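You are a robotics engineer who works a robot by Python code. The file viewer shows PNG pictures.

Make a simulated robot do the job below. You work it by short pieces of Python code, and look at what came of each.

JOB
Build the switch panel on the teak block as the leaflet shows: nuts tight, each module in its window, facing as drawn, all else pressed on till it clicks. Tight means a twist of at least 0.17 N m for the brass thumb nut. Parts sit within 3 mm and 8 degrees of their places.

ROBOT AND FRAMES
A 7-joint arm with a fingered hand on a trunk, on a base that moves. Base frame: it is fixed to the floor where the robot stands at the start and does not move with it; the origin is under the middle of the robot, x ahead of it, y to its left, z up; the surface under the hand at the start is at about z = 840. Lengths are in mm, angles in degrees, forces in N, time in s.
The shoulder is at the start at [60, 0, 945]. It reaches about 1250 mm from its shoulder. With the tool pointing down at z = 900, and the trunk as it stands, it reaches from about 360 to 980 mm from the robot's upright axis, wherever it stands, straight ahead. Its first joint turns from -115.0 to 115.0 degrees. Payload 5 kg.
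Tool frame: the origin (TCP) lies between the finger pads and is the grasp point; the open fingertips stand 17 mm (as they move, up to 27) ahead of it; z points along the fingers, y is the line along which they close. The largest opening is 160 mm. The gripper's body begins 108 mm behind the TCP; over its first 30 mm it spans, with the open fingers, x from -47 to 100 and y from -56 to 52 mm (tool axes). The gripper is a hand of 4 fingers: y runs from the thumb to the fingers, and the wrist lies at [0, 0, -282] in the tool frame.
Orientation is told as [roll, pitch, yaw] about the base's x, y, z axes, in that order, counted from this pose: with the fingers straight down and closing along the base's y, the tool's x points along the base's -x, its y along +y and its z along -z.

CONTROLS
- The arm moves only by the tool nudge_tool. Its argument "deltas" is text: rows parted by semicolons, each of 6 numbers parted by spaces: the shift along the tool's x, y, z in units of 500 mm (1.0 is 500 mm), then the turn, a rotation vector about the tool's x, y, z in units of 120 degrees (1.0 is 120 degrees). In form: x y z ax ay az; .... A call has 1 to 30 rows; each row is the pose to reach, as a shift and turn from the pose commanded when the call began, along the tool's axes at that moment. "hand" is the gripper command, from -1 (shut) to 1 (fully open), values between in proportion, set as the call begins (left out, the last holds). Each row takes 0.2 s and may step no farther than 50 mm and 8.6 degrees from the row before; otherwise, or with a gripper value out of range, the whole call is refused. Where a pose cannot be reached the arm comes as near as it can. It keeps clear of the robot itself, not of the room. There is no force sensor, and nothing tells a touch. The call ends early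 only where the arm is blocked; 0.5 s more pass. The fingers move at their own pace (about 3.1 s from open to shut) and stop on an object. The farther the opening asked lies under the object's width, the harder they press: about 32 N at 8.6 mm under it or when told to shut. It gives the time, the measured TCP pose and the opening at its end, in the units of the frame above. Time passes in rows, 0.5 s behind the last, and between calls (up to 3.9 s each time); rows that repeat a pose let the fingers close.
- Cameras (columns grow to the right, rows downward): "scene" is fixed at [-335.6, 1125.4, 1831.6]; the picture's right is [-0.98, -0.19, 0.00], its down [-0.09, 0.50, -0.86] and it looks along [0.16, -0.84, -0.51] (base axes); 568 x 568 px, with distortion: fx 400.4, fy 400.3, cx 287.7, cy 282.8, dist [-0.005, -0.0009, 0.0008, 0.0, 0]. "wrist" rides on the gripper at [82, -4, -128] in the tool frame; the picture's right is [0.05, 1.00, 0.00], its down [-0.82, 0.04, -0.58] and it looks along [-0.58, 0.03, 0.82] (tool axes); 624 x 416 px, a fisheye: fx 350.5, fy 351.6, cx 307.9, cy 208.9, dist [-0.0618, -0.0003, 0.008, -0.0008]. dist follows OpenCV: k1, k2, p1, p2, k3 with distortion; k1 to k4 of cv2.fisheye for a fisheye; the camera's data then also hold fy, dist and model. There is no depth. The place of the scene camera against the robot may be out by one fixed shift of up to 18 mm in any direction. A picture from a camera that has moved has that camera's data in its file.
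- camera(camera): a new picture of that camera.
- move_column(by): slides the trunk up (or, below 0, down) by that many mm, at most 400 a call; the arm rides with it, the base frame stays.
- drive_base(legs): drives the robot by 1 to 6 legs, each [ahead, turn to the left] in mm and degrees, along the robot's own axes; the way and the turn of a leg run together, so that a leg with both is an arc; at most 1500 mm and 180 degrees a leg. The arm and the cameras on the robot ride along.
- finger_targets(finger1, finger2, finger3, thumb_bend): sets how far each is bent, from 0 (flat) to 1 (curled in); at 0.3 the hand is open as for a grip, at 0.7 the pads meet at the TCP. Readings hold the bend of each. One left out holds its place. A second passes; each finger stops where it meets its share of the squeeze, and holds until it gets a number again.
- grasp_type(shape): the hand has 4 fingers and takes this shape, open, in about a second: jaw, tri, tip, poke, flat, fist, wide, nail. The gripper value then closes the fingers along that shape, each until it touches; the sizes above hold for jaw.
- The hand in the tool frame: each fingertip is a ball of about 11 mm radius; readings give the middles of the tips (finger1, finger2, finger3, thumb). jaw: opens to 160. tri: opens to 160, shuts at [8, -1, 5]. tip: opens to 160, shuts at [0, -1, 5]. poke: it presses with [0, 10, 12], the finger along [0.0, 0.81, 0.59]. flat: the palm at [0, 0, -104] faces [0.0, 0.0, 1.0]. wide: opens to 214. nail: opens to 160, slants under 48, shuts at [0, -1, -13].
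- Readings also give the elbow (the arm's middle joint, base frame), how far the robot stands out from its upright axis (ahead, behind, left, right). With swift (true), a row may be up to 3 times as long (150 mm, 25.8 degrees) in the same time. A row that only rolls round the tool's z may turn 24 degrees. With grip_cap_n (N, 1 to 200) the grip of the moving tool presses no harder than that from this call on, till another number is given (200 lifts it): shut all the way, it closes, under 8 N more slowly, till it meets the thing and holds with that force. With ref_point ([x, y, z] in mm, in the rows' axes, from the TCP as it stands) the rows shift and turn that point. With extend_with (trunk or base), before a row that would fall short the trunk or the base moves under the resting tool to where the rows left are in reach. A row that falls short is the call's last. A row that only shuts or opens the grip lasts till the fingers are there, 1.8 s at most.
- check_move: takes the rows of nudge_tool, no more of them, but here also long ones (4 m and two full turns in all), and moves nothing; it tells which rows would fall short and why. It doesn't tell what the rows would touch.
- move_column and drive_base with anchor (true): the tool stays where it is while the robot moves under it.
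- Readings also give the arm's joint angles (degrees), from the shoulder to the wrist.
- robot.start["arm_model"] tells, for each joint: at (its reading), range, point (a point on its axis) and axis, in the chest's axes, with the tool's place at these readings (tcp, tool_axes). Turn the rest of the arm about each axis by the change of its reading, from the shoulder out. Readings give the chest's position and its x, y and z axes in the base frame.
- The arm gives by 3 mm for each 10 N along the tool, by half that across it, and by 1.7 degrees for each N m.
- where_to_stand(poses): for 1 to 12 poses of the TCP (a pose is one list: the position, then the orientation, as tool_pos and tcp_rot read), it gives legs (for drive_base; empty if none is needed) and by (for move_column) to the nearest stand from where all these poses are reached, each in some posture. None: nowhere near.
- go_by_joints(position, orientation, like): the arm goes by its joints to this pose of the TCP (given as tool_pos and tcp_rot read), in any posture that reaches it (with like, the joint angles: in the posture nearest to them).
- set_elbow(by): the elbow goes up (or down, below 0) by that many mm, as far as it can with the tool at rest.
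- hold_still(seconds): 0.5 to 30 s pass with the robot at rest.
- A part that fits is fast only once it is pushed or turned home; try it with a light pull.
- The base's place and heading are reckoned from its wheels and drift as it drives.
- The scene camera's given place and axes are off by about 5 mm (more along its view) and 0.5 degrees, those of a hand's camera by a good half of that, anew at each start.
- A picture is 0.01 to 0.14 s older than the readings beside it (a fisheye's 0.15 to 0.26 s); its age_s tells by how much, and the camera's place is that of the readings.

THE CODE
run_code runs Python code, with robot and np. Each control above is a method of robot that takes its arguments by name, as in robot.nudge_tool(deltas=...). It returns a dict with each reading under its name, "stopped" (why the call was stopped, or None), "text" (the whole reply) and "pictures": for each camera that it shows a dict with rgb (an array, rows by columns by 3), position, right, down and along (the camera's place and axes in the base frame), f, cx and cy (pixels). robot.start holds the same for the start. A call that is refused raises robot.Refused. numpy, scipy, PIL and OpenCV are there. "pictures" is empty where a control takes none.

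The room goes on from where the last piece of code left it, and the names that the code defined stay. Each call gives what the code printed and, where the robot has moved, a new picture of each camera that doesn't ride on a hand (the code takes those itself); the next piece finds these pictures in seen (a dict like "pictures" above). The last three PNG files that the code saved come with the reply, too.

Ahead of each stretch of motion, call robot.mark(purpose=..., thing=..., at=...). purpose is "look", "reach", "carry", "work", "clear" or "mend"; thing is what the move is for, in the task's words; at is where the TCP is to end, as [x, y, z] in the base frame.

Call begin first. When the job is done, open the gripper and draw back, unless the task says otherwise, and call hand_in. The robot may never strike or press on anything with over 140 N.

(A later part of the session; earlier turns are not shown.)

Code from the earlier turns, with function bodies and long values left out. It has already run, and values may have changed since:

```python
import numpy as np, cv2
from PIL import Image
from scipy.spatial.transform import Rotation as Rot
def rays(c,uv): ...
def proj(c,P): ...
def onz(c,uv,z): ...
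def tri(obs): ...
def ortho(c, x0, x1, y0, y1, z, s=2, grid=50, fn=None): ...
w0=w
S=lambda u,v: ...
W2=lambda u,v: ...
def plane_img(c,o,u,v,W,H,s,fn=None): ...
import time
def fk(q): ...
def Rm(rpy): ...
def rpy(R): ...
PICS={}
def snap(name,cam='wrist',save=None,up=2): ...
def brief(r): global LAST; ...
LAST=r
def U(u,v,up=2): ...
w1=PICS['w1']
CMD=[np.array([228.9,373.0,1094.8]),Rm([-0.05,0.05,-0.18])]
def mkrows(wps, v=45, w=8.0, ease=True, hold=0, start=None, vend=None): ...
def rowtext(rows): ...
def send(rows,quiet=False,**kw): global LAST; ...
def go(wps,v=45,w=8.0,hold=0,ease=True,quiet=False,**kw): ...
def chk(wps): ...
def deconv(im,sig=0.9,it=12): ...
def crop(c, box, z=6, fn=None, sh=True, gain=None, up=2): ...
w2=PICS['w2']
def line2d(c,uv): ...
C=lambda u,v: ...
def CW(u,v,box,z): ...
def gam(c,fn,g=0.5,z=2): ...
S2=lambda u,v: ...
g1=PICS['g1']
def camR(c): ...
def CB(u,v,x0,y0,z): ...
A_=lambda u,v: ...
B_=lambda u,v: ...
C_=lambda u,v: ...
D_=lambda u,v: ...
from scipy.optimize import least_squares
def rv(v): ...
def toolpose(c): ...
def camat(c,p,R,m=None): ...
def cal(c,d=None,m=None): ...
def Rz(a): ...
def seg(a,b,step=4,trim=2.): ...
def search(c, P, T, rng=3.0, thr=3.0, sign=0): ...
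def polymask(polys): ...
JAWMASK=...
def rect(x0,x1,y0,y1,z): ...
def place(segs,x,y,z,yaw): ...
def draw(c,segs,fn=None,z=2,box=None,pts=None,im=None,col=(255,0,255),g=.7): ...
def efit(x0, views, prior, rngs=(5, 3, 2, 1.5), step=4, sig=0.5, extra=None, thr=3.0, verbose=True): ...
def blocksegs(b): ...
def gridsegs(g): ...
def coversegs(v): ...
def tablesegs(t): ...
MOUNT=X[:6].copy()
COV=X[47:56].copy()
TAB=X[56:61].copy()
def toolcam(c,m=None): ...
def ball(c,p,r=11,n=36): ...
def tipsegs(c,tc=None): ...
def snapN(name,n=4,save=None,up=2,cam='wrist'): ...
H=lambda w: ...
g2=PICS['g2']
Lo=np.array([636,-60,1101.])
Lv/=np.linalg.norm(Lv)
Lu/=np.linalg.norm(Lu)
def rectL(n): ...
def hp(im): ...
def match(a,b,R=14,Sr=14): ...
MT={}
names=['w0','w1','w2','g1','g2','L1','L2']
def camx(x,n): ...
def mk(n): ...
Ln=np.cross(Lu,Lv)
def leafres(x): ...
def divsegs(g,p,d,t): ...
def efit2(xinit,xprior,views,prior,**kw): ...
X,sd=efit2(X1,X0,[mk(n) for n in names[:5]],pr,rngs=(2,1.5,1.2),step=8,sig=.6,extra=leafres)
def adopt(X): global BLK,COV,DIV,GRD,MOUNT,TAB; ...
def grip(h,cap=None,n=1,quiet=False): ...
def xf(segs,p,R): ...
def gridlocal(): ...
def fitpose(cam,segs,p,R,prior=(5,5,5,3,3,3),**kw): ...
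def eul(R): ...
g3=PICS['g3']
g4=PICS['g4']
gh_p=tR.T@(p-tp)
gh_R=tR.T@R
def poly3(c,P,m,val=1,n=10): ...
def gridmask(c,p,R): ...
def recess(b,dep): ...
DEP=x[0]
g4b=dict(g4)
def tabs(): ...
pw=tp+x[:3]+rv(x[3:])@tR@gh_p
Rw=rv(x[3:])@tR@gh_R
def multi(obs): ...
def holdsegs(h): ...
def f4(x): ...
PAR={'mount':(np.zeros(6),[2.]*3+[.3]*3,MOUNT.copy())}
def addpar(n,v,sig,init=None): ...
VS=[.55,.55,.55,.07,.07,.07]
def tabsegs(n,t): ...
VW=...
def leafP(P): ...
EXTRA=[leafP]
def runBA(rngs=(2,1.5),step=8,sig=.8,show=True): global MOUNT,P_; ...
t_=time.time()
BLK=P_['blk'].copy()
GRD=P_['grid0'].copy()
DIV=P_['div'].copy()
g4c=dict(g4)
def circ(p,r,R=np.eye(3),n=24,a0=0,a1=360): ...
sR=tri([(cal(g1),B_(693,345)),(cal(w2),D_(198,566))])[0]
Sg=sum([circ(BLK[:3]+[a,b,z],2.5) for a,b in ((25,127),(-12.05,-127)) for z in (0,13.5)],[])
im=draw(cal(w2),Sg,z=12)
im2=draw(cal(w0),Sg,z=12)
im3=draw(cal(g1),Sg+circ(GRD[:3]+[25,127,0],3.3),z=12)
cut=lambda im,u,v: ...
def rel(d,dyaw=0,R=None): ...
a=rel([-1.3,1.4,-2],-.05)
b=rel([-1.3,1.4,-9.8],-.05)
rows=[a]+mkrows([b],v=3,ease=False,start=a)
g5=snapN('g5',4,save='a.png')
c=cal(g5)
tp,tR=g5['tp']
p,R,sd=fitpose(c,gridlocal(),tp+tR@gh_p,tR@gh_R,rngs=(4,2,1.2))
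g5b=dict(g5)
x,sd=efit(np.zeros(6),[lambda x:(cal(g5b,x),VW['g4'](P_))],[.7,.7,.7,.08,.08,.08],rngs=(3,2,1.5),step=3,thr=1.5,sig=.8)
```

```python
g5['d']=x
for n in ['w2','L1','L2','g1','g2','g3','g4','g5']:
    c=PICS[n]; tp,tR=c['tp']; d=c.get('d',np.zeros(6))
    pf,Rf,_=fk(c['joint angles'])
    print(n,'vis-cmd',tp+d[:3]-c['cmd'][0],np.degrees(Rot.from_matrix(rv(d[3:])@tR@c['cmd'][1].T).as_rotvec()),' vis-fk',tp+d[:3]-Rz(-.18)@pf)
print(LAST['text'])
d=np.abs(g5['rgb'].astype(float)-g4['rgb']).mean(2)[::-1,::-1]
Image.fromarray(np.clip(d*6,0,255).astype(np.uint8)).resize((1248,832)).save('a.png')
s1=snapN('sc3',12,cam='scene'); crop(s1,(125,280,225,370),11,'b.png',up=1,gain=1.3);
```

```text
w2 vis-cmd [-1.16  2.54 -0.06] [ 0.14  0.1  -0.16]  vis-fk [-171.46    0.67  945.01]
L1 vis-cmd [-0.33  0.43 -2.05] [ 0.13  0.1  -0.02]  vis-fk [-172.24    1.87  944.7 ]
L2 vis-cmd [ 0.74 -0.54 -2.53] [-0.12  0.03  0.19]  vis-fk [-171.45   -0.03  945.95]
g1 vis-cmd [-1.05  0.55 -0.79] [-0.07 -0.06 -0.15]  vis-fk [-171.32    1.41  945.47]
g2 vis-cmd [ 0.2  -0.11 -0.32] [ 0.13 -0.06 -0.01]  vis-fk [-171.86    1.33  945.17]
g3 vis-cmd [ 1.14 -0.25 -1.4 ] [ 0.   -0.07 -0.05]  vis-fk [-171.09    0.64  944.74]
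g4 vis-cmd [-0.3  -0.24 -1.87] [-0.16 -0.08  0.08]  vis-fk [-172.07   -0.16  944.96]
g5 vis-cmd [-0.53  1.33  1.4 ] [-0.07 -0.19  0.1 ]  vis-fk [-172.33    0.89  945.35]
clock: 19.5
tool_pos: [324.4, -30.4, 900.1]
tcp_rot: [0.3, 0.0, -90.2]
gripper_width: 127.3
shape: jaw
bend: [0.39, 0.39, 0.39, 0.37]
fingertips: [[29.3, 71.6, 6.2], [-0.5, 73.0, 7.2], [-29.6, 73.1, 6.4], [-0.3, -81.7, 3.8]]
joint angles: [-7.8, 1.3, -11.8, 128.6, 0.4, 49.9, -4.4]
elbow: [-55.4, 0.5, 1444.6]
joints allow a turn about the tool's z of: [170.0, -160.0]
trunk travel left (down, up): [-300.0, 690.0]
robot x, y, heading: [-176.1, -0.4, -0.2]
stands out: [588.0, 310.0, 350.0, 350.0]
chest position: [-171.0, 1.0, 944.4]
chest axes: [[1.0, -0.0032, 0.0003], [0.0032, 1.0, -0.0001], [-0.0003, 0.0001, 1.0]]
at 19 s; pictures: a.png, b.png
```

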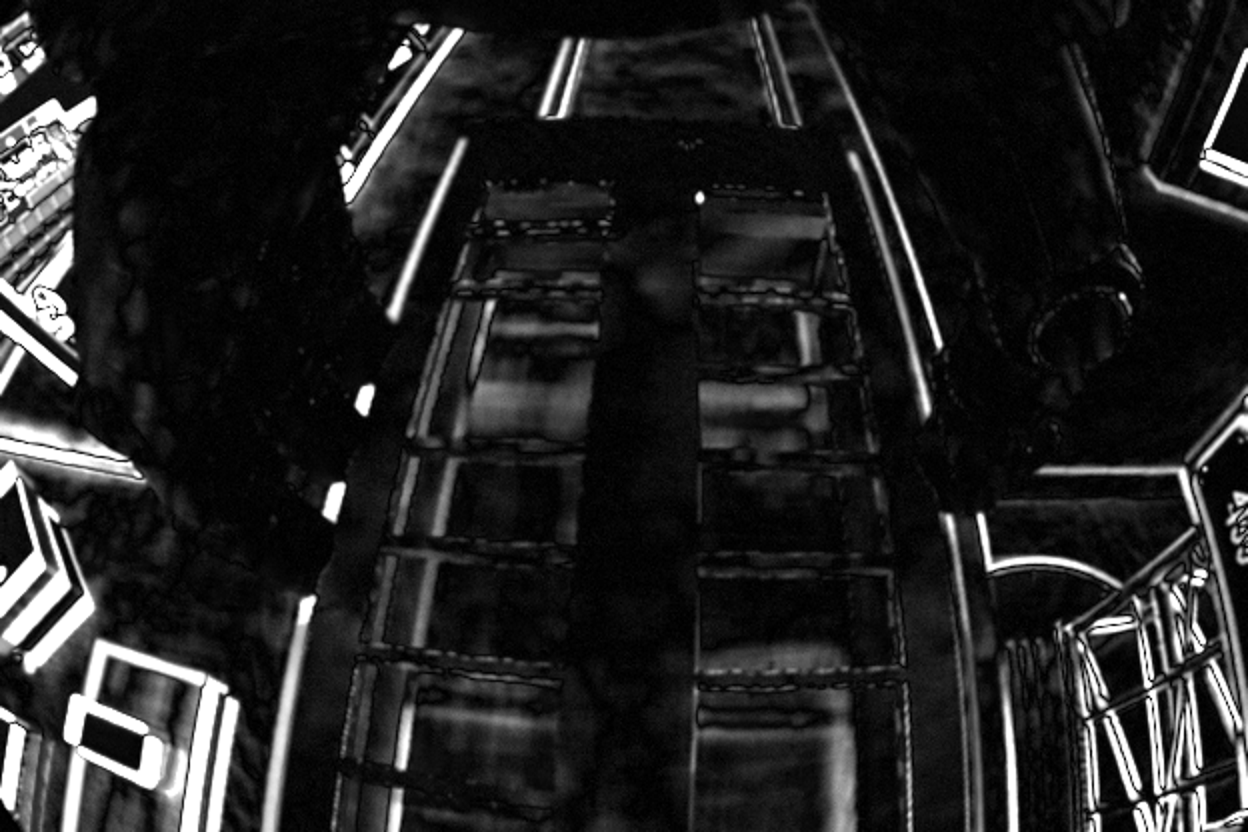

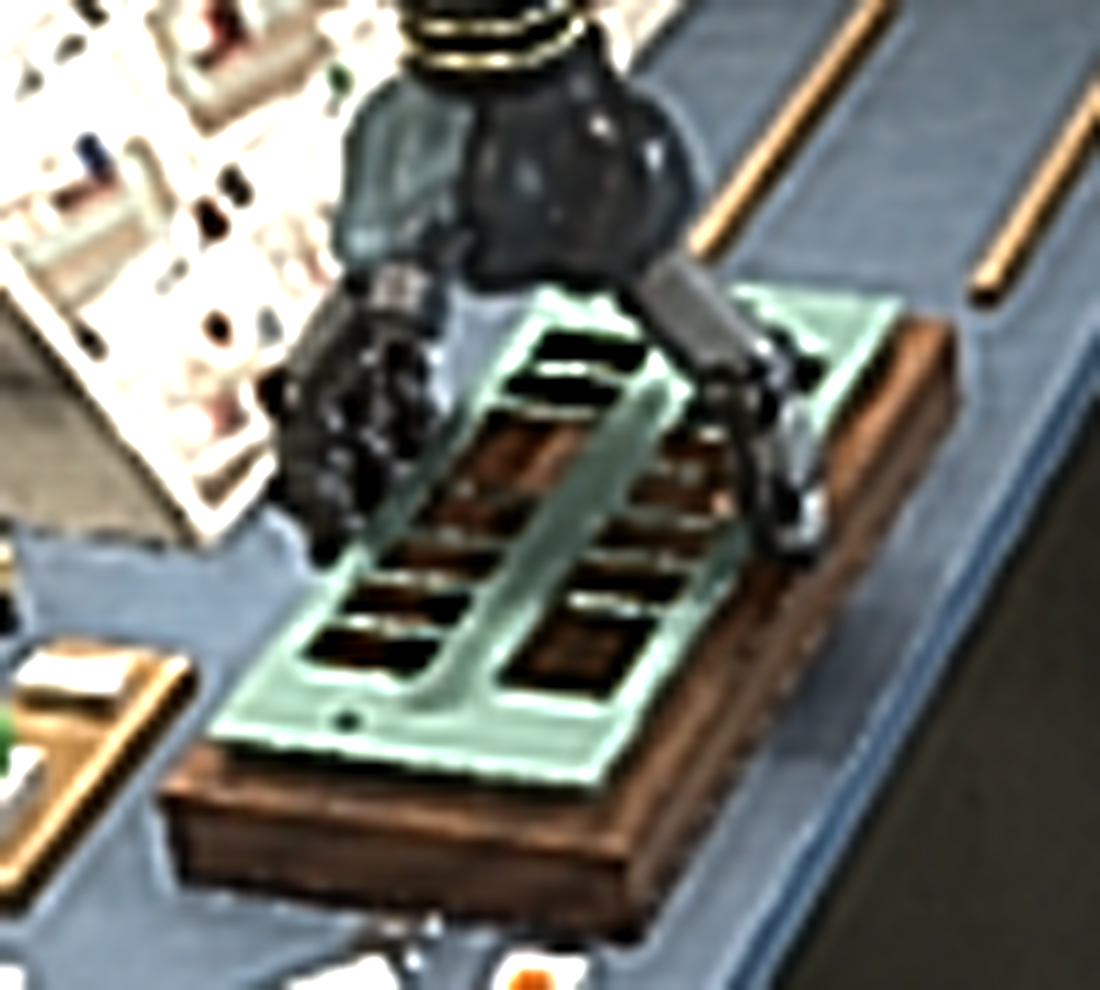

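```python
def gridcheck(name,save='a.png'):
    g=snapN(name,4,save=save); g['mask']=g3['mask']; c=cal(g); tp,tR=g['tp']
    p,R,sd=fitpose(c,gridlocal(),tp+tR@gh_p,tR@gh_R,rngs=(4,2,1.2))
    print('in hand',tR.T@(p-tp),eul(Rm([0,0,-90])@tR.T@R))
    gb=dict(g); gb['mask']=g3['mask']|gridmask(c,p,R)
    x,sd=efit(np.zeros(6),[lambda x:(cal(gb,x),VW['g4'](P_))],[.7,.7,.7,.08,.08,.08],rngs=(3,2,1.5),step=3,thr=1.5,sig=.8); g['d']=x
    print('offset',p+x[:3]-BLK[:3],eul(rv(x[3:])@R),'vis-cmd',tp+x[:3]-CMD[0])
a=rel([.3,-1.3,-1]); b=rel([.3,-1.3,-3.8])
send([a,b])
gridcheck('g6'); print(LAST['fingertips'],LAST['joint angles'])
```

```text
t 20.2 pos [325.5, -32.8, 894.8] rot [0.3, 0.0, -90.2] err [ 1.3 -0.2  0.4] [-0.  -0.3 -0. ] w 127.1 stop None
n,med|r| [(444, 0.18)]
in hand [ 0.09 -1.89  4.52] [-0.01  0.23  0.09]
n,med|r| [(234, 0.12)]
offset [ 0.61 -0.11 12.83] [-0.07 -0.06 -0.02] vis-cmd [0.35 1.02 1.14]
[[29.3, 71.6, 6.2], [0.8, 72.3, 6.5], [-29.9, 72.1, 6.9], [-0.3, -81.7, 3.8]] [-7.6, 1.6, -11.9, 128.7, 0.5, 49.3, -4.7]
at 20 s; pictures: scene, a.png
```

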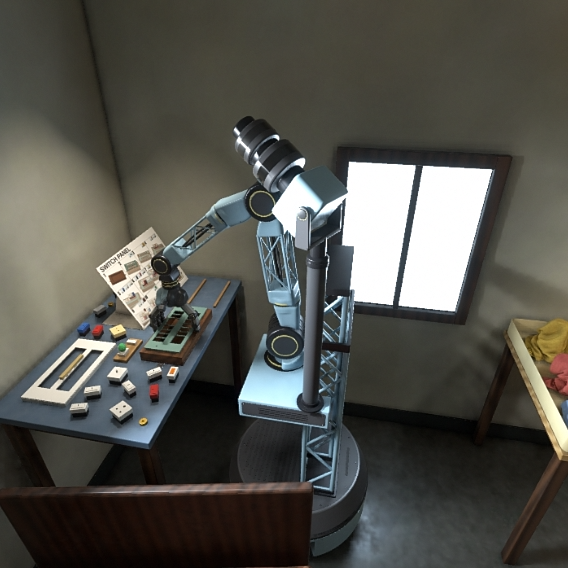

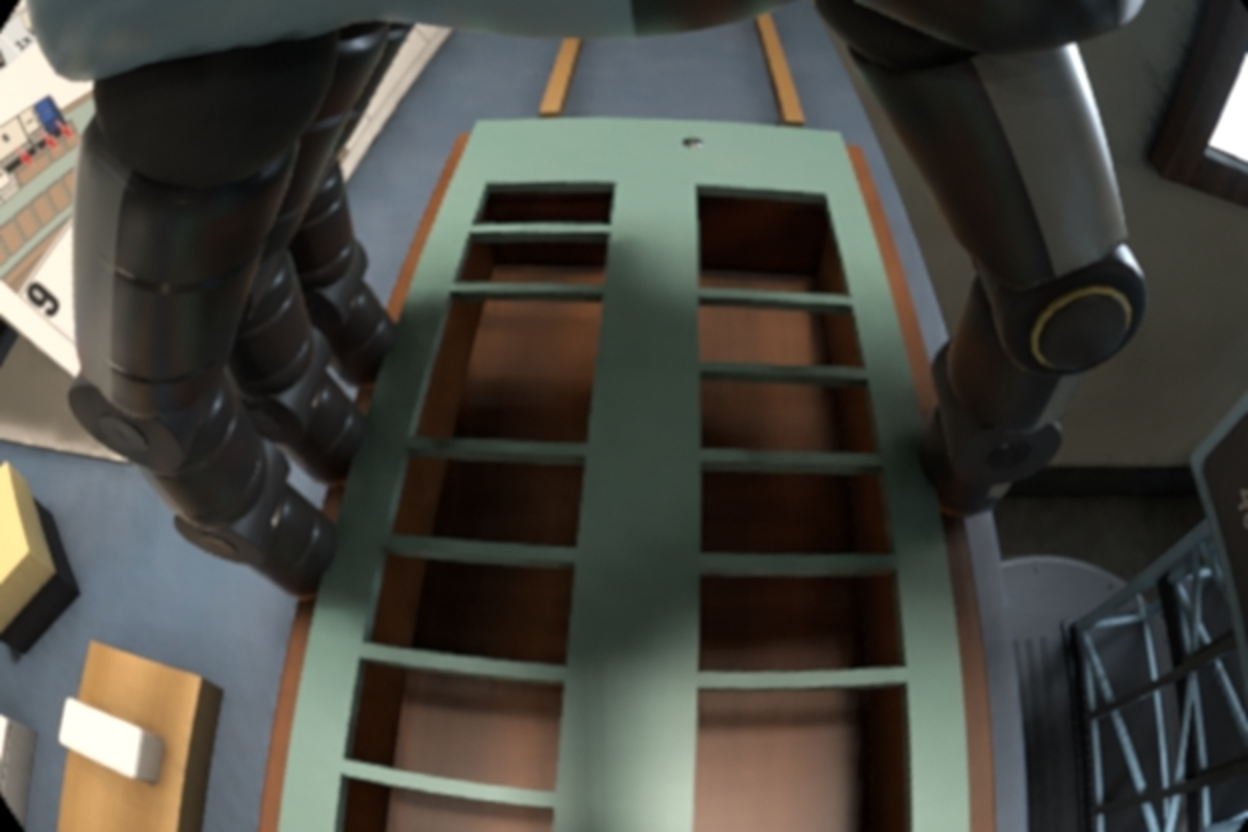

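```python
robot.mark(purpose='clear',thing='green grid',at=[324,-32,935])
grip(H(148),n=2)
g=snapN('g7',4,save='a.png'); g['mask']=JAWMASK
x,sd=efit(np.zeros(6),[lambda x:(cal(g,x),blocksegs(BLK)[:4]+holdsegs(P_['hold'])+tabsegs('g4',P_['tab']))],[.7,.7,.7,.08,.08,.08],rngs=(3,2,1.5),step=3,thr=1.5,sig=.8); g['d']=x
p,R,sd=fitpose(cal(g),gridlocal(),BLK[:3]+[0,0,4],Rz(0),rngs=(4,2,1.2)); print(p-BLK[:3],eul(R))
```

```text
t 22.1 pos [323.4, -32.4, 894.3] rot [0.0, 0.0, -90.1] err [-0.8  0.2 -0.1] [0. 0. 0.] w 149.7 stop None
tips [[30.3, 83.4, 6.9], [-0.5, 83.8, 6.7], [-30.7, 83.4, 6.7], [0.1, -88.6, 2.8]] [0.33, 0.33, 0.33, 0.32]
n,med|r| [(286, 0.12)]
n,med|r| [(486, 0.15)]
[-0.18 -0.22  3.5 ] [ 0.05 -0.09 -0.05]
at 22 s; pictures: scene, a.png
```

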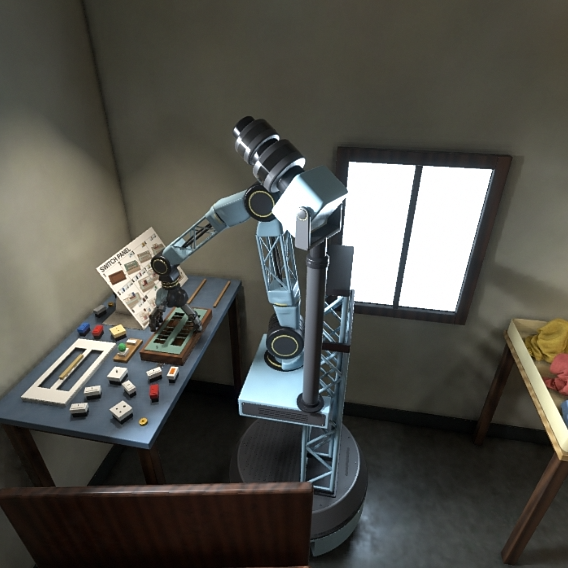

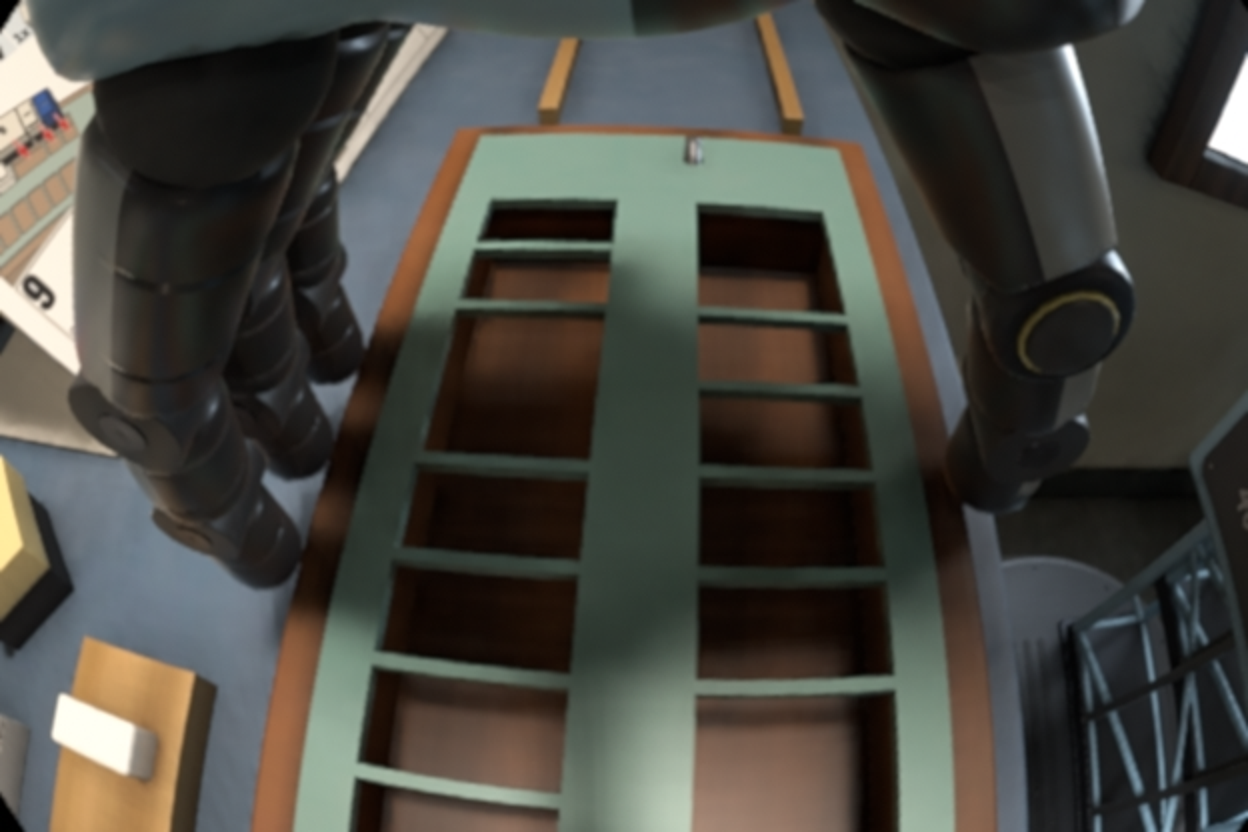

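```python
GP=(p.copy(),R.copy())
c0,c1,c2=cal(w0),cal(w1),cal(w2)
print('headboard',tri([(c0,U(395,456)),(c1,U(432,316))]))
print('nut',tri([(c1,U(614.5,643)),(c2,U(127,716))]))
ortho(c1,200,560,130,460,869,3.4,grid=20,fn='a.png')
ortho(c2,420,780,-140,260,869,3,grid=20,fn='b.png')
Image.fromarray(np.hstack([crop(w1,(570,600,660,690),12,gain=1),crop(w2,(84,672,174,762),12,gain=1.3)])).save('c.png')
```

```text
headboard (array([619.14, 599.59, 714.15]), [array([0.4, 0.1]), array([-0.4, -0.1])])
nut (array([256.92, 384.28, 845.33]), [array([-0. , -0.1]), array([0. , 0.1])])
at 22 s; pictures: a.png, b.png, c.png
```

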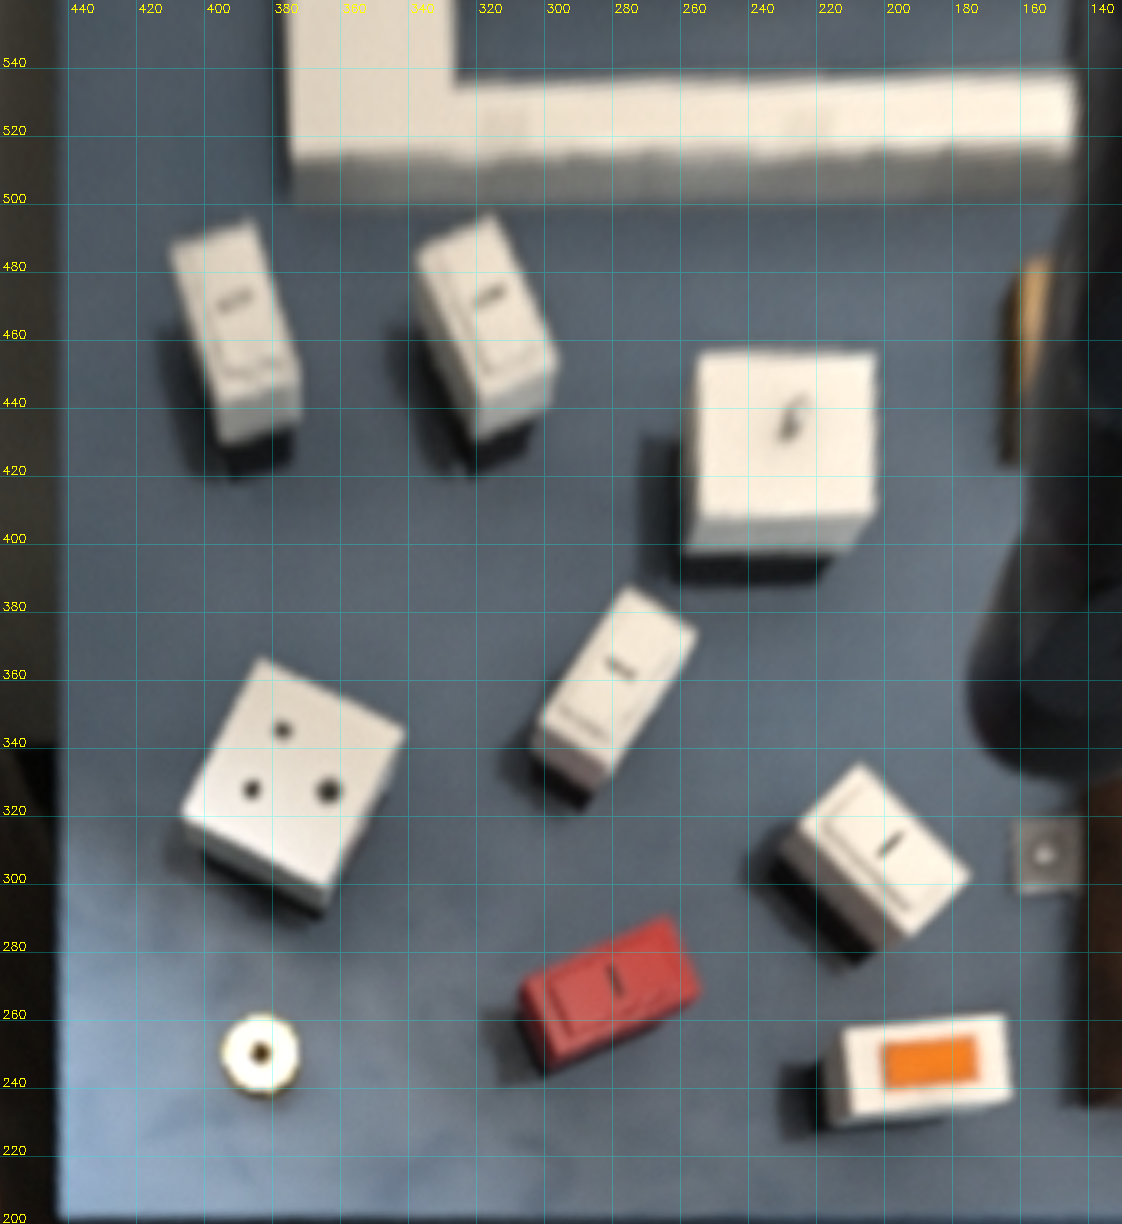

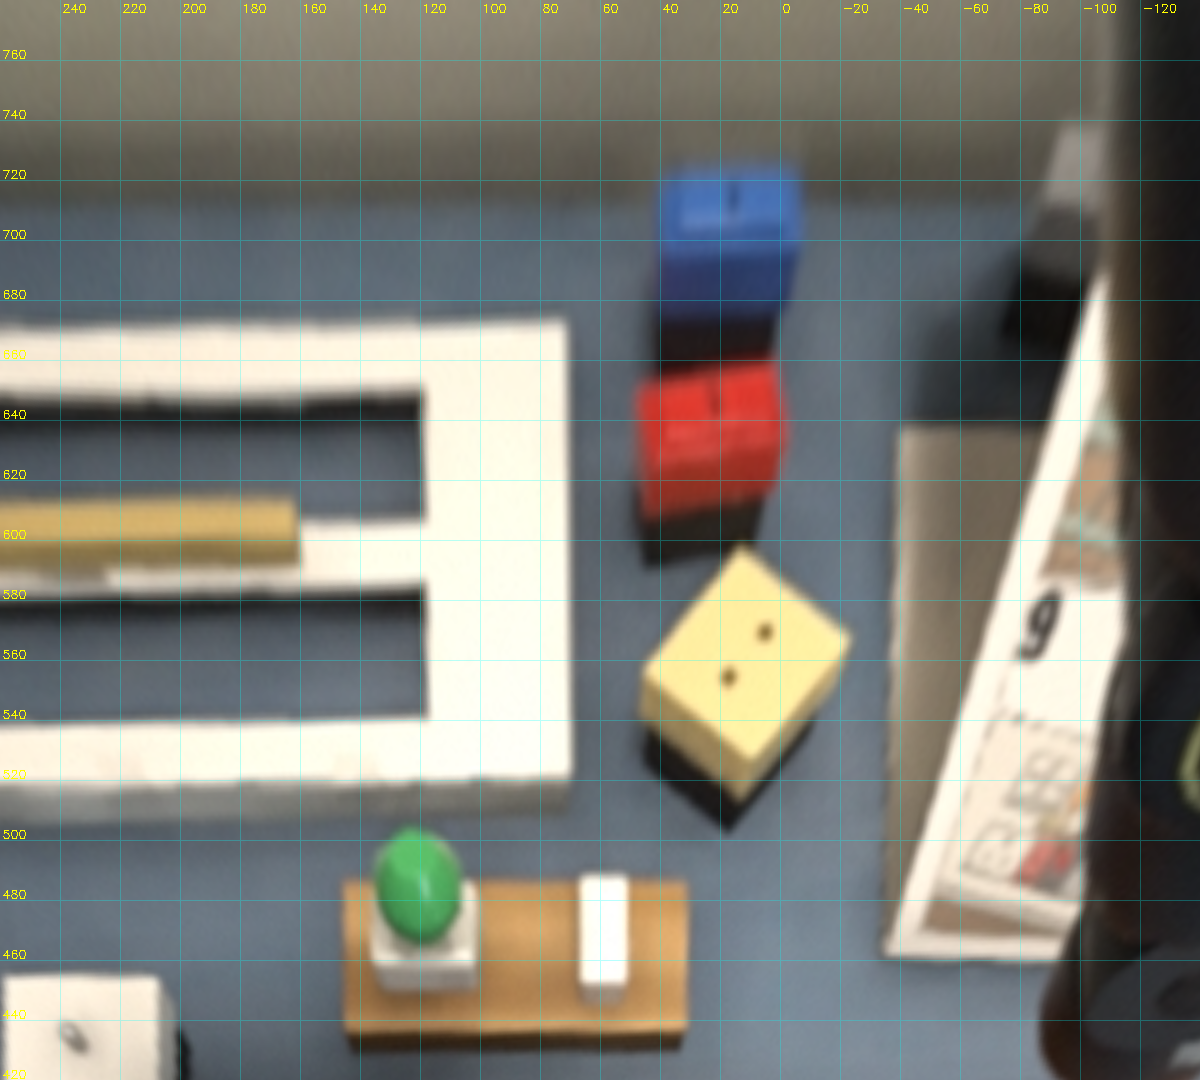

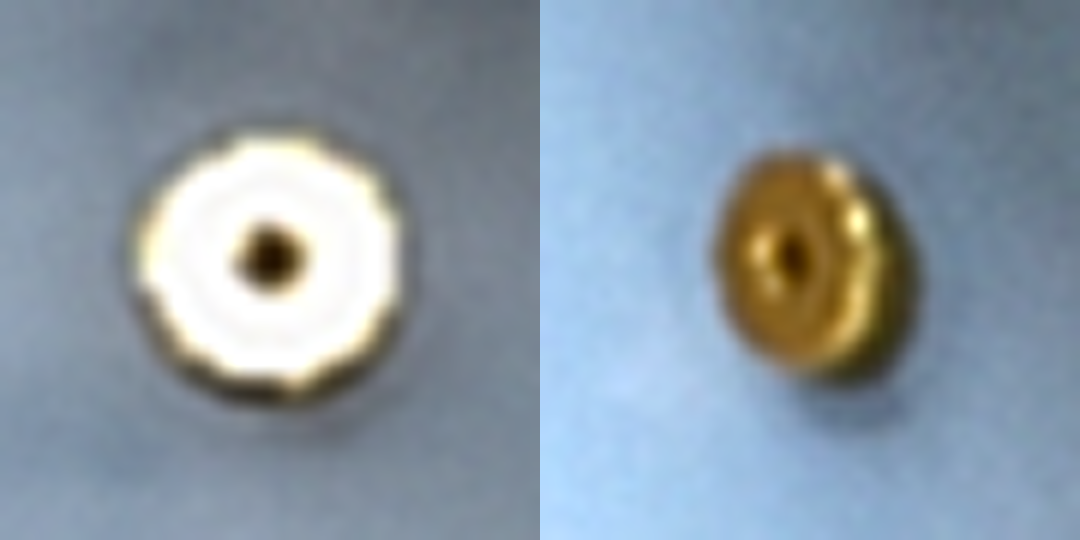

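```python
go([([323,-25,925],[0,0,-90]),([320,0,950],[0,0,-85])],v=25)
robot.mark(purpose='reach',thing='brass thumb nut',at=[257,384,842])
r=robot.grasp_type(shape='nail'); LAST=r; print(r['text'])
go([([257,384,925],[0,0,0])],v=36,w=8.3,hand=H(36))
print(LAST['text'])
snapN('n1',4,save='a.png')
s1=snapN('sc4',8,cam='scene'); crop(s1,(85,320,195,440),9,'b.png',up=1,gain=1.3);
```

```text
t 23.4 pos [320.6, -0.2, 948.9] rot [0.0, 0.2, -85.2] err [ 0.6 -0.2 -1.1] [ 0.2  0.  -0.2] w 147.3 stop None
clock: 24.3
tool_pos: [320.6, -0.1, 948.8]
tcp_rot: [0.0, 0.2, -85.2]
gripper_width: 158.7
shape: nail
bend: [0.02, 0.3, 0.04, 0.28]
fingertips: [[30.2, 124.0, -13.4], [0.4, 91.1, 5.8], [-29.9, 122.3, -12.5], [0.0, -92.8, 4.1]]
joint angles: [-9.8, -2.5, -9.5, 125.5, -0.3, 57.0, -4.6]
elbow: [-91.5, -3.6, 1443.6]
trunk travel left (down, up): [-300.0, 690.0]
robot x, y, heading: [-176.1, -0.4, -0.2]
stands out: [631.0, 310.0, 350.0, 350.0]
chest position: [-170.7, 1.0, 944.2]
chest axes: [[1.0, -0.0032, 0.0], [0.0032, 1.0, -0.0001], [0.0, 0.0001, 1.0]]
t 27.3 pos [256.6, 384.3, 923.9] rot [0.0, 0.0, 0.0] err [-0.4  0.3 -1.1] [0. 0. 0.] w 37.2 stop None
clock: 27.3
tool_pos: [256.6, 384.3, 923.9]
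tcp_rot: [0.0, 0.0, 0.0]
gripper_width: 37.2
shape: nail
bend: [0.03, 0.66, 0.02, 0.5]
fingertips: [[29.8, 121.3, -12.5], [-0.1, 28.0, -10.4], [-29.9, 124.1, -13.8], [0.6, -34.2, -13.4]]
joint angles: [-25.9, 10.5, 22.9, 114.6, -5.1, 55.8, -38.9]
elbow: [-2.8, 71.2, 1427.1]
joints allow a turn about the tool's z of: [10.0, -140.0]
trunk travel left (down, up): [-300.0, 690.0]
robot x, y, heading: [-176.1, -0.4, -0.2]
stands out: [492.0, 310.0, 525.0, 350.0]
chest position: [-170.7, 1.1, 944.2]
chest axes: [[1.0, -0.0032, -0.0001], [0.0032, 1.0, -0.0001], [0.0001, 0.0001, 1.0]]
at 27 s; pictures: scene, a.png, b.png
```

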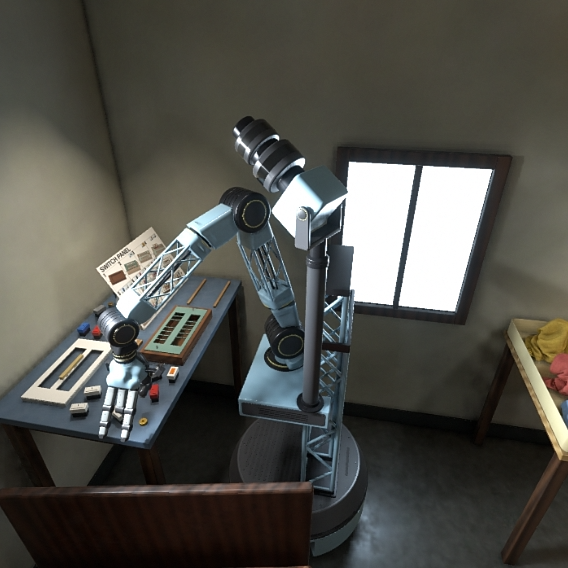

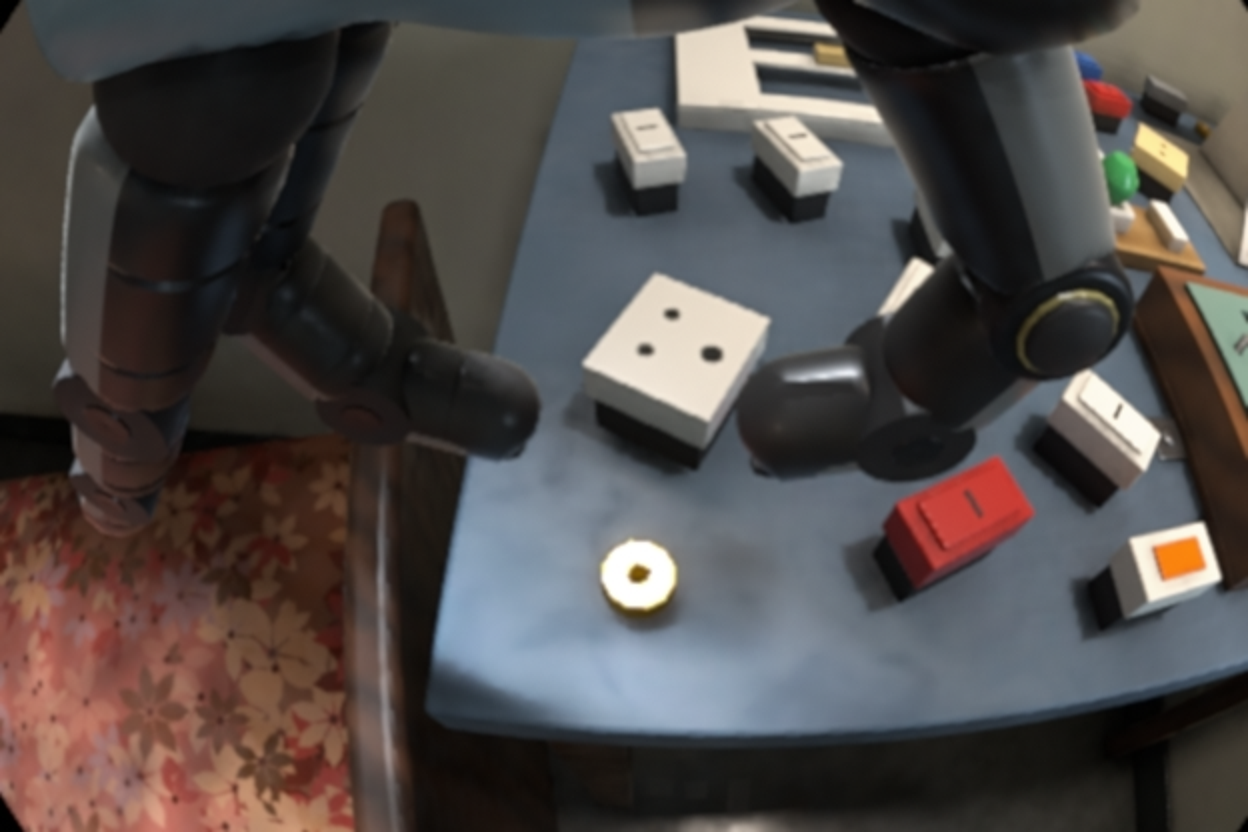

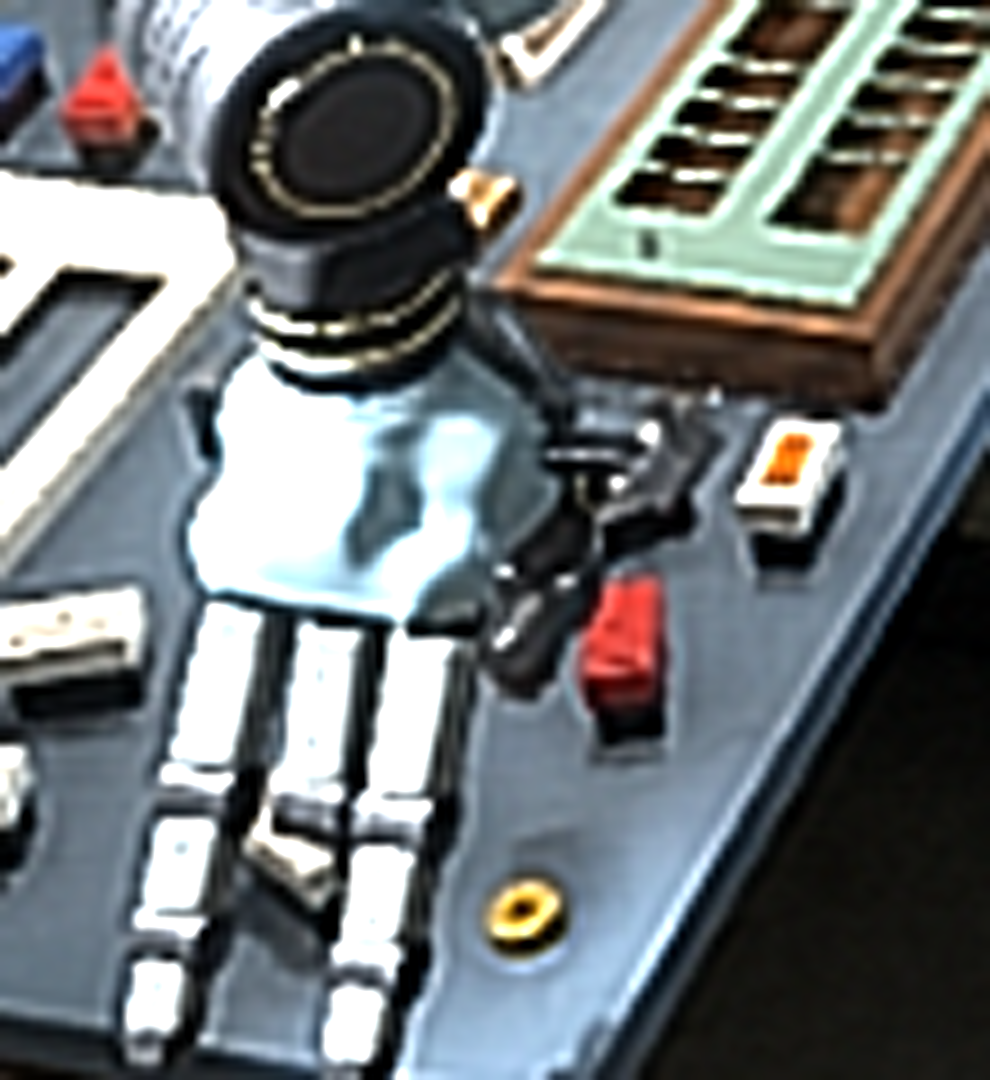

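```python
def boxsegs(p,R,h,cam=None):
    s=[];h=np.array(h,float)
    cl=None if cam is None else R.T@(cam-p)
    for ax in range(3):
        a,b=[i for i in range(3) if i!=ax]
        for sa in(-1,1):
            for sb in(-1,1):
                if cl is not None and not(cl[a]*sa>h[a] or cl[b]*sb>h[b]): continue
                u=np.zeros(3);u[a]=sa*h[a];u[b]=sb*h[b];v=u.copy();u[ax]=-h[ax];v[ax]=h[ax]
                s.append((R@u+p,R@v+p))
    return s
def hidden(o,P,boxes,shrink=.35,grow=0):
    hid=np.zeros(len(P),bool)
    for bx in boxes:
        p,R,h=bx[:3]; g=bx[3] if len(bx)>3 else -shrink
        ol=R.T@(o-p); d=(P-o)@R; h=np.array(h)+g
        with np.errstate(divide='ignore',invalid='ignore'):
            t1=(-h-ol)/d;t2=(h-ol)/d
        tn=np.minimum(t1,t2).max(1);tf=np.maximum(t1,t2).min(1)
        hid|=(tn<tf)&(tn<1)&(tf>0)
    return hid
def efit(x0,views,prior,rngs=(5,3,2,1.5),step=4,sig=.5,extra=None,thr=3.,verbose=True):
    x0=np.array(x0,float); x=x0.copy(); prior=np.array(prior,float)
    for rng in rngs:
        D=[]
        for f in views:
            o=f(x); c,segs=o[:2]; A=np.array(segs,float); Ls=np.linalg.norm(A[:,1]-A[:,0],axis=1)
            ts=[seg(a,b,step,min(1.5,.25*l)) for (a,b),l in zip(segs,Ls)]
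            ix=np.concatenate([np.full(len(t),i) for i,t in enumerate(ts)]); t=np.concatenate(ts)[:,None]
            P=A[ix,0]*(1-t)+A[ix,1]*t; T=(A[ix,1]-A[ix,0])/Ls[ix,None]
            e,n,ok=search(c,P,T,rng,thr)
            if len(o)>2 and o[2]: ok&=~hidden(c['position'],P,o[2]() if callable(o[2]) else o[2])
            D.append((ix[ok],t[ok],e[ok],n[ok]))
        def res(x,split=False):
            o=[]
            for f,(ix,t,e,n) in zip(views,D):
                c,segs=f(x)[:2]; A=np.array(segs,float); o.append(((proj(c,A[ix,0]*(1-t)+A[ix,1]*t)-e)*n).sum(1))
            if split: return o
            r=np.concatenate(o)/sig; k=max(rng/4,.5)/sig
            r=np.sign(r)*k*np.sqrt(np.log1p((r/k)**2))
            return np.concatenate([r,(x-x0)/prior]+([extra(x)] if extra else []))
        s=least_squares(res,x,method='lm',max_nfev=30*len(x)); x=s.x
    if verbose: print('n,med|r|',[(len(o),round(float(np.median(np.abs(o))),2) if len(o) else 0) for o in res(x,True)])
    try: sd=np.sqrt(np.diag(np.linalg.inv(s.jac.T@s.jac)))
    except Exception: sd=None
    return x,sd
def draw(c,segs,fn=None,z=2,box=None,pts=None,im=None,col=(255,0,255),g=.7,occ=None):
    if im is None:
        im=c['rgb'][::-1,::-1]; im=(255*(im/255.)**g).astype(np.uint8)
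        im=cv2.resize(im,None,fx=z,fy=z,interpolation=cv2.INTER_CUBIC)
    T=lambda uv:((np.array([623,415])-uv+.5)*z-.5)
    for a,b in segs:
        n=2+int(np.linalg.norm(np.subtract(a,b))/2); P=np.linspace(a,b,n); uv=np.clip(T(proj(c,P)),-1e4,1e4); h=hidden(c['position'],P,occ) if occ else np.zeros(n,bool)
        for i in range(n-1):
            if not(h[i] or h[i+1]): cv2.line(im,tuple(int(v) for v in uv[i]*16),tuple(int(v) for v in uv[i+1]*16),col,1,cv2.LINE_AA,4)
    if pts is not None:
        for uv in T(proj(c,pts)): cv2.circle(im,tuple(int(x) for x in uv*16),40,(0,255,0),1,cv2.LINE_AA,4)
    o=im
    if box is not None: o=im[max(0,int(box[1]*z/2)):int(box[3]*z/2),max(0,int(box[0]*z/2)):int(box[2]*z/2)]
    if fn: Image.fromarray(o).save(fn)
    return o if box is not None else im
# module: origin at the middle of the cap's top; local x along the 46 mm side (as mounted)
MD=np.array([46,24.4,14.5,41,20.5,20.,25.6])  # capL capW capH bodyL bodyW bodyH pitch
def modboxes(p,R,units,D=None):
    D=MD if D is None else D; e=(units-1)*D[6]
    return [(p+R@[0,0,-D[2]/2],R,[D[0]/2,(D[1]+e)/2,D[2]/2]),(p+R@[0,0,-D[2]-D[5]/2],R,[D[3]/2,(D[4]+e)/2,D[5]/2])]
def modsegs(p,R,units,D=None):
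    b=modboxes(p,R,units,D)
    s=boxsegs(*b[1]); zt=b[1][0]@R[:,2]+b[1][2][2]
    s=[q for q in s if not(abs(q[0]@R[:,2]-zt)<1e-6 and abs(q[1]@R[:,2]-zt)<1e-6)]
    return boxsegs(*b[0])+s
n1=PICS['n1']
n1['mask']=polymask([[(0,0),(400,0),(320,230),(400,300),(550,370),(545,470),(320,455),(170,540),(40,540),(40,100)],[(0,0),(1248,0),(1090,50),(1145,300),(1100,390),(990,440),(950,490),(740,490),(725,380),(850,320),(940,255),(810,40),(420,50)]])
M0={'sock':(331,375,-117.5,2),'redA':(268,280,-66,1),'wh1':(310,200,-135,1),'org':(246,188,-84,1),'wh2':(361,280,-34,1),'wh3':(470,393,15,1),'wh4':(470,318,26,1),'dim':(433,230,0,2)}
sg=sum([modsegs(np.array([x,y,871.]),Rz(a),u) for x,y,a,u in M0.values()],[]); oc=sum([modboxes(np.array([x,y,871.]),Rz(a),u) for x,y,a,u in M0.values()],[])
draw(cal(n1),sg,'a.png',occ=oc); draw(cal(w1),sg,'b.png',occ=oc,z=4,box=(550,270,1050,700));
```

```text
at 27 s; pictures: a.png, b.png
```

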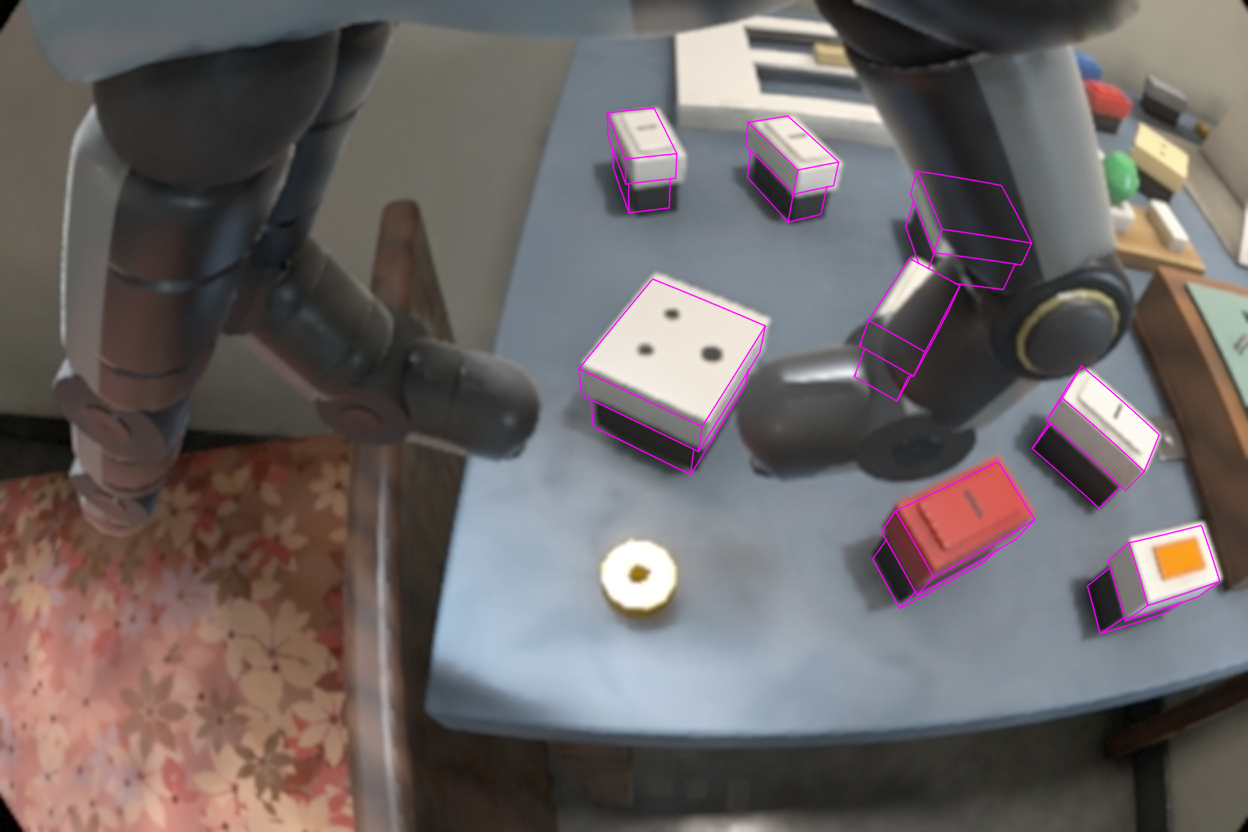

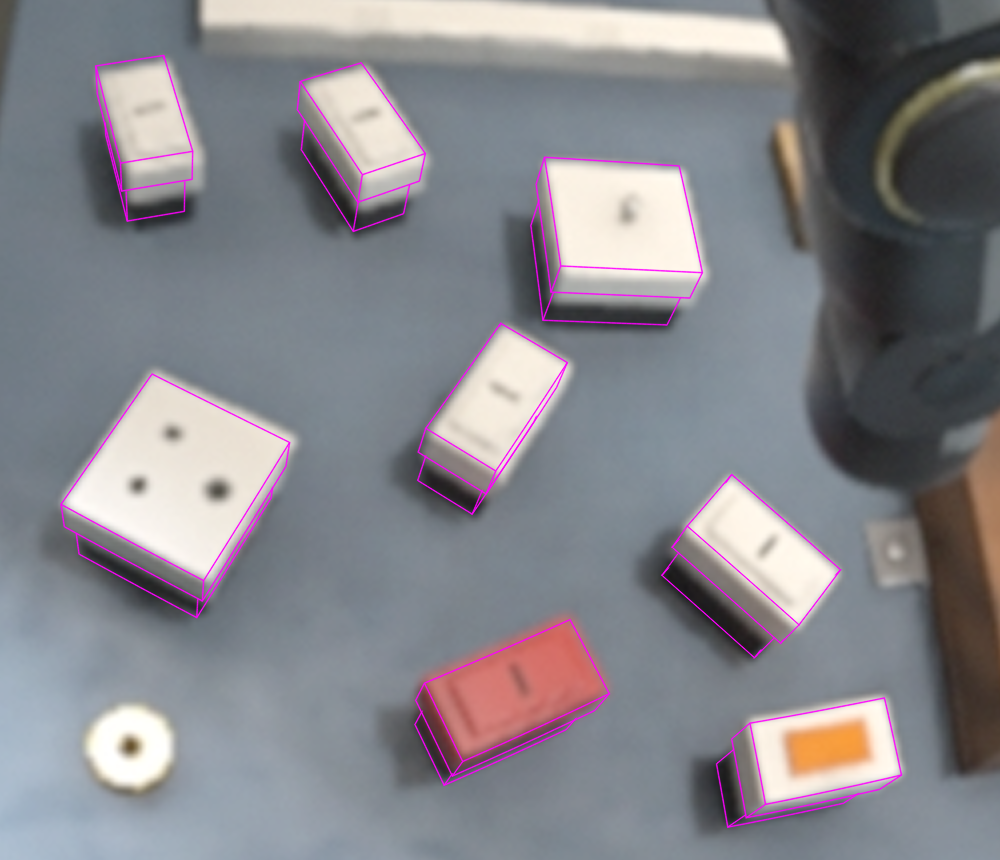

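```python
M0.update({'yel':(560,12,50,2),'redB':(640,23,-80,1),'blue':(708,17,-86,1)})
mk_=list(M0)
def cylsegs(p,r,h,cam,R=np.eye(3)):
    v=R.T@(cam-p); a=np.degrees(np.arctan2(v[1],v[0]))
    return circ(p,r,R,20)+circ(p-R[:,2]*h,r,R,8,a-70,a+70)
def modview(n):
    def f(x):
        c=cal(PICS[n],x[-6:]) if n=='n1' else cal(PICS[n])
        D=x[:7]; z=x[7]; s=[]; oc=[]
        for i,k in enumerate(mk_):
            if k in('redB','blue','yel') and n!='w2' and not(k=='yel' and n=='w0'): continue
            q=x[8+3*i:11+3*i]; pp=np.array([q[0],q[1],z]); s+=modsegs(pp,Rz(q[2]),M0[k][3],D); oc+=modboxes(pp,Rz(q[2]),M0[k][3],D)
        nu=x[-11:-6]
        if n!='w0': s+=cylsegs(nu[:3],nu[3],nu[4],PICS[n]['position'])
        if n=='n1':
            t=P_['tab']; s+=[((t[0],250,t[4]),(t[0],t[3],t[4])),((t[0],t[3],t[4]),(t[1],t[3],t[4]))]+blocksegs(BLK)[:3]+coversegs(P_['cov'])[1:2]
        return c,s,oc
    return f
x0=np.r_[46,24.4,16,41,20.5,17,25.6,871,np.ravel([M0[k][:3] for k in mk_]),257,384.3,845,12,8,np.zeros(6)]
pr_=np.r_[[3]*8,[4,4,8]*len(mk_),[3]*5,VS]
t_=time.time()
x,sd=efit(x0,[modview(n) for n in('n1','w0','w1','w2')],pr_,rngs=(3,2,1.3),step=5,sig=.6); print(time.time()-t_)
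print('D',x[:8],sd[:8]); MD=x[:7].copy(); MZ=x[7]
MP={k:x[8+3*i:11+3*i].copy() for i,k in enumerate(mk_)}; print(MP); NUT=x[-11:-6].copy(); print('nut',NUT,sd[-11:-6],'n1',x[-6:]); n1['d']=x[-6:].copy()
c,s,oc=modview('n1')(x); draw(c,s,'a.png',z=3,box=(420,80,1248,740),occ=oc); c,s,oc=modview('w2')(x); draw(c,s,'b.png',z=3,box=(60,140,860,832),occ=oc);
```

```text
n,med|r| [(608, 0.27), (323, 0.25), (538, 0.22), (658, 0.26)]
20.529850006103516
D [ 46.38  24.99  15.48  41.43  21.1   19.32  25.95 873.94] [0.08 0.07 0.12 0.15 0.14 0.18 0.12 0.09]
{'sock': array([ 330.17,  374.02, -116.48]), 'redA': array([268.35, 280.86, -65.92]), 'wh1': array([ 307.7 ,  202.26, -134.7 ]), 'org': array([245.62, 189.7 , -84.18]), 'wh2': array([357.98, 279.37, -33.36]), 'wh3': array([467.62, 391.62,  17.57]), 'wh4': array([464.91, 317.5 ,  23.76]), 'dim': array([428.18, 230.69,  -0.11]), 'yel': array([556.65,  12.14,  50.7 ]), 'redB': array([636.08,  24.07, -80.65]), 'blue': array([702.03,  17.63, -89.64])}
nut [256.84 384.13 846.62  11.8    8.84] [0.12 0.1  0.29 0.06 0.42] n1 [-1.2   0.18  0.33 -0.01 -0.09  0.15]
at 27 s; pictures: a.png, b.png
```

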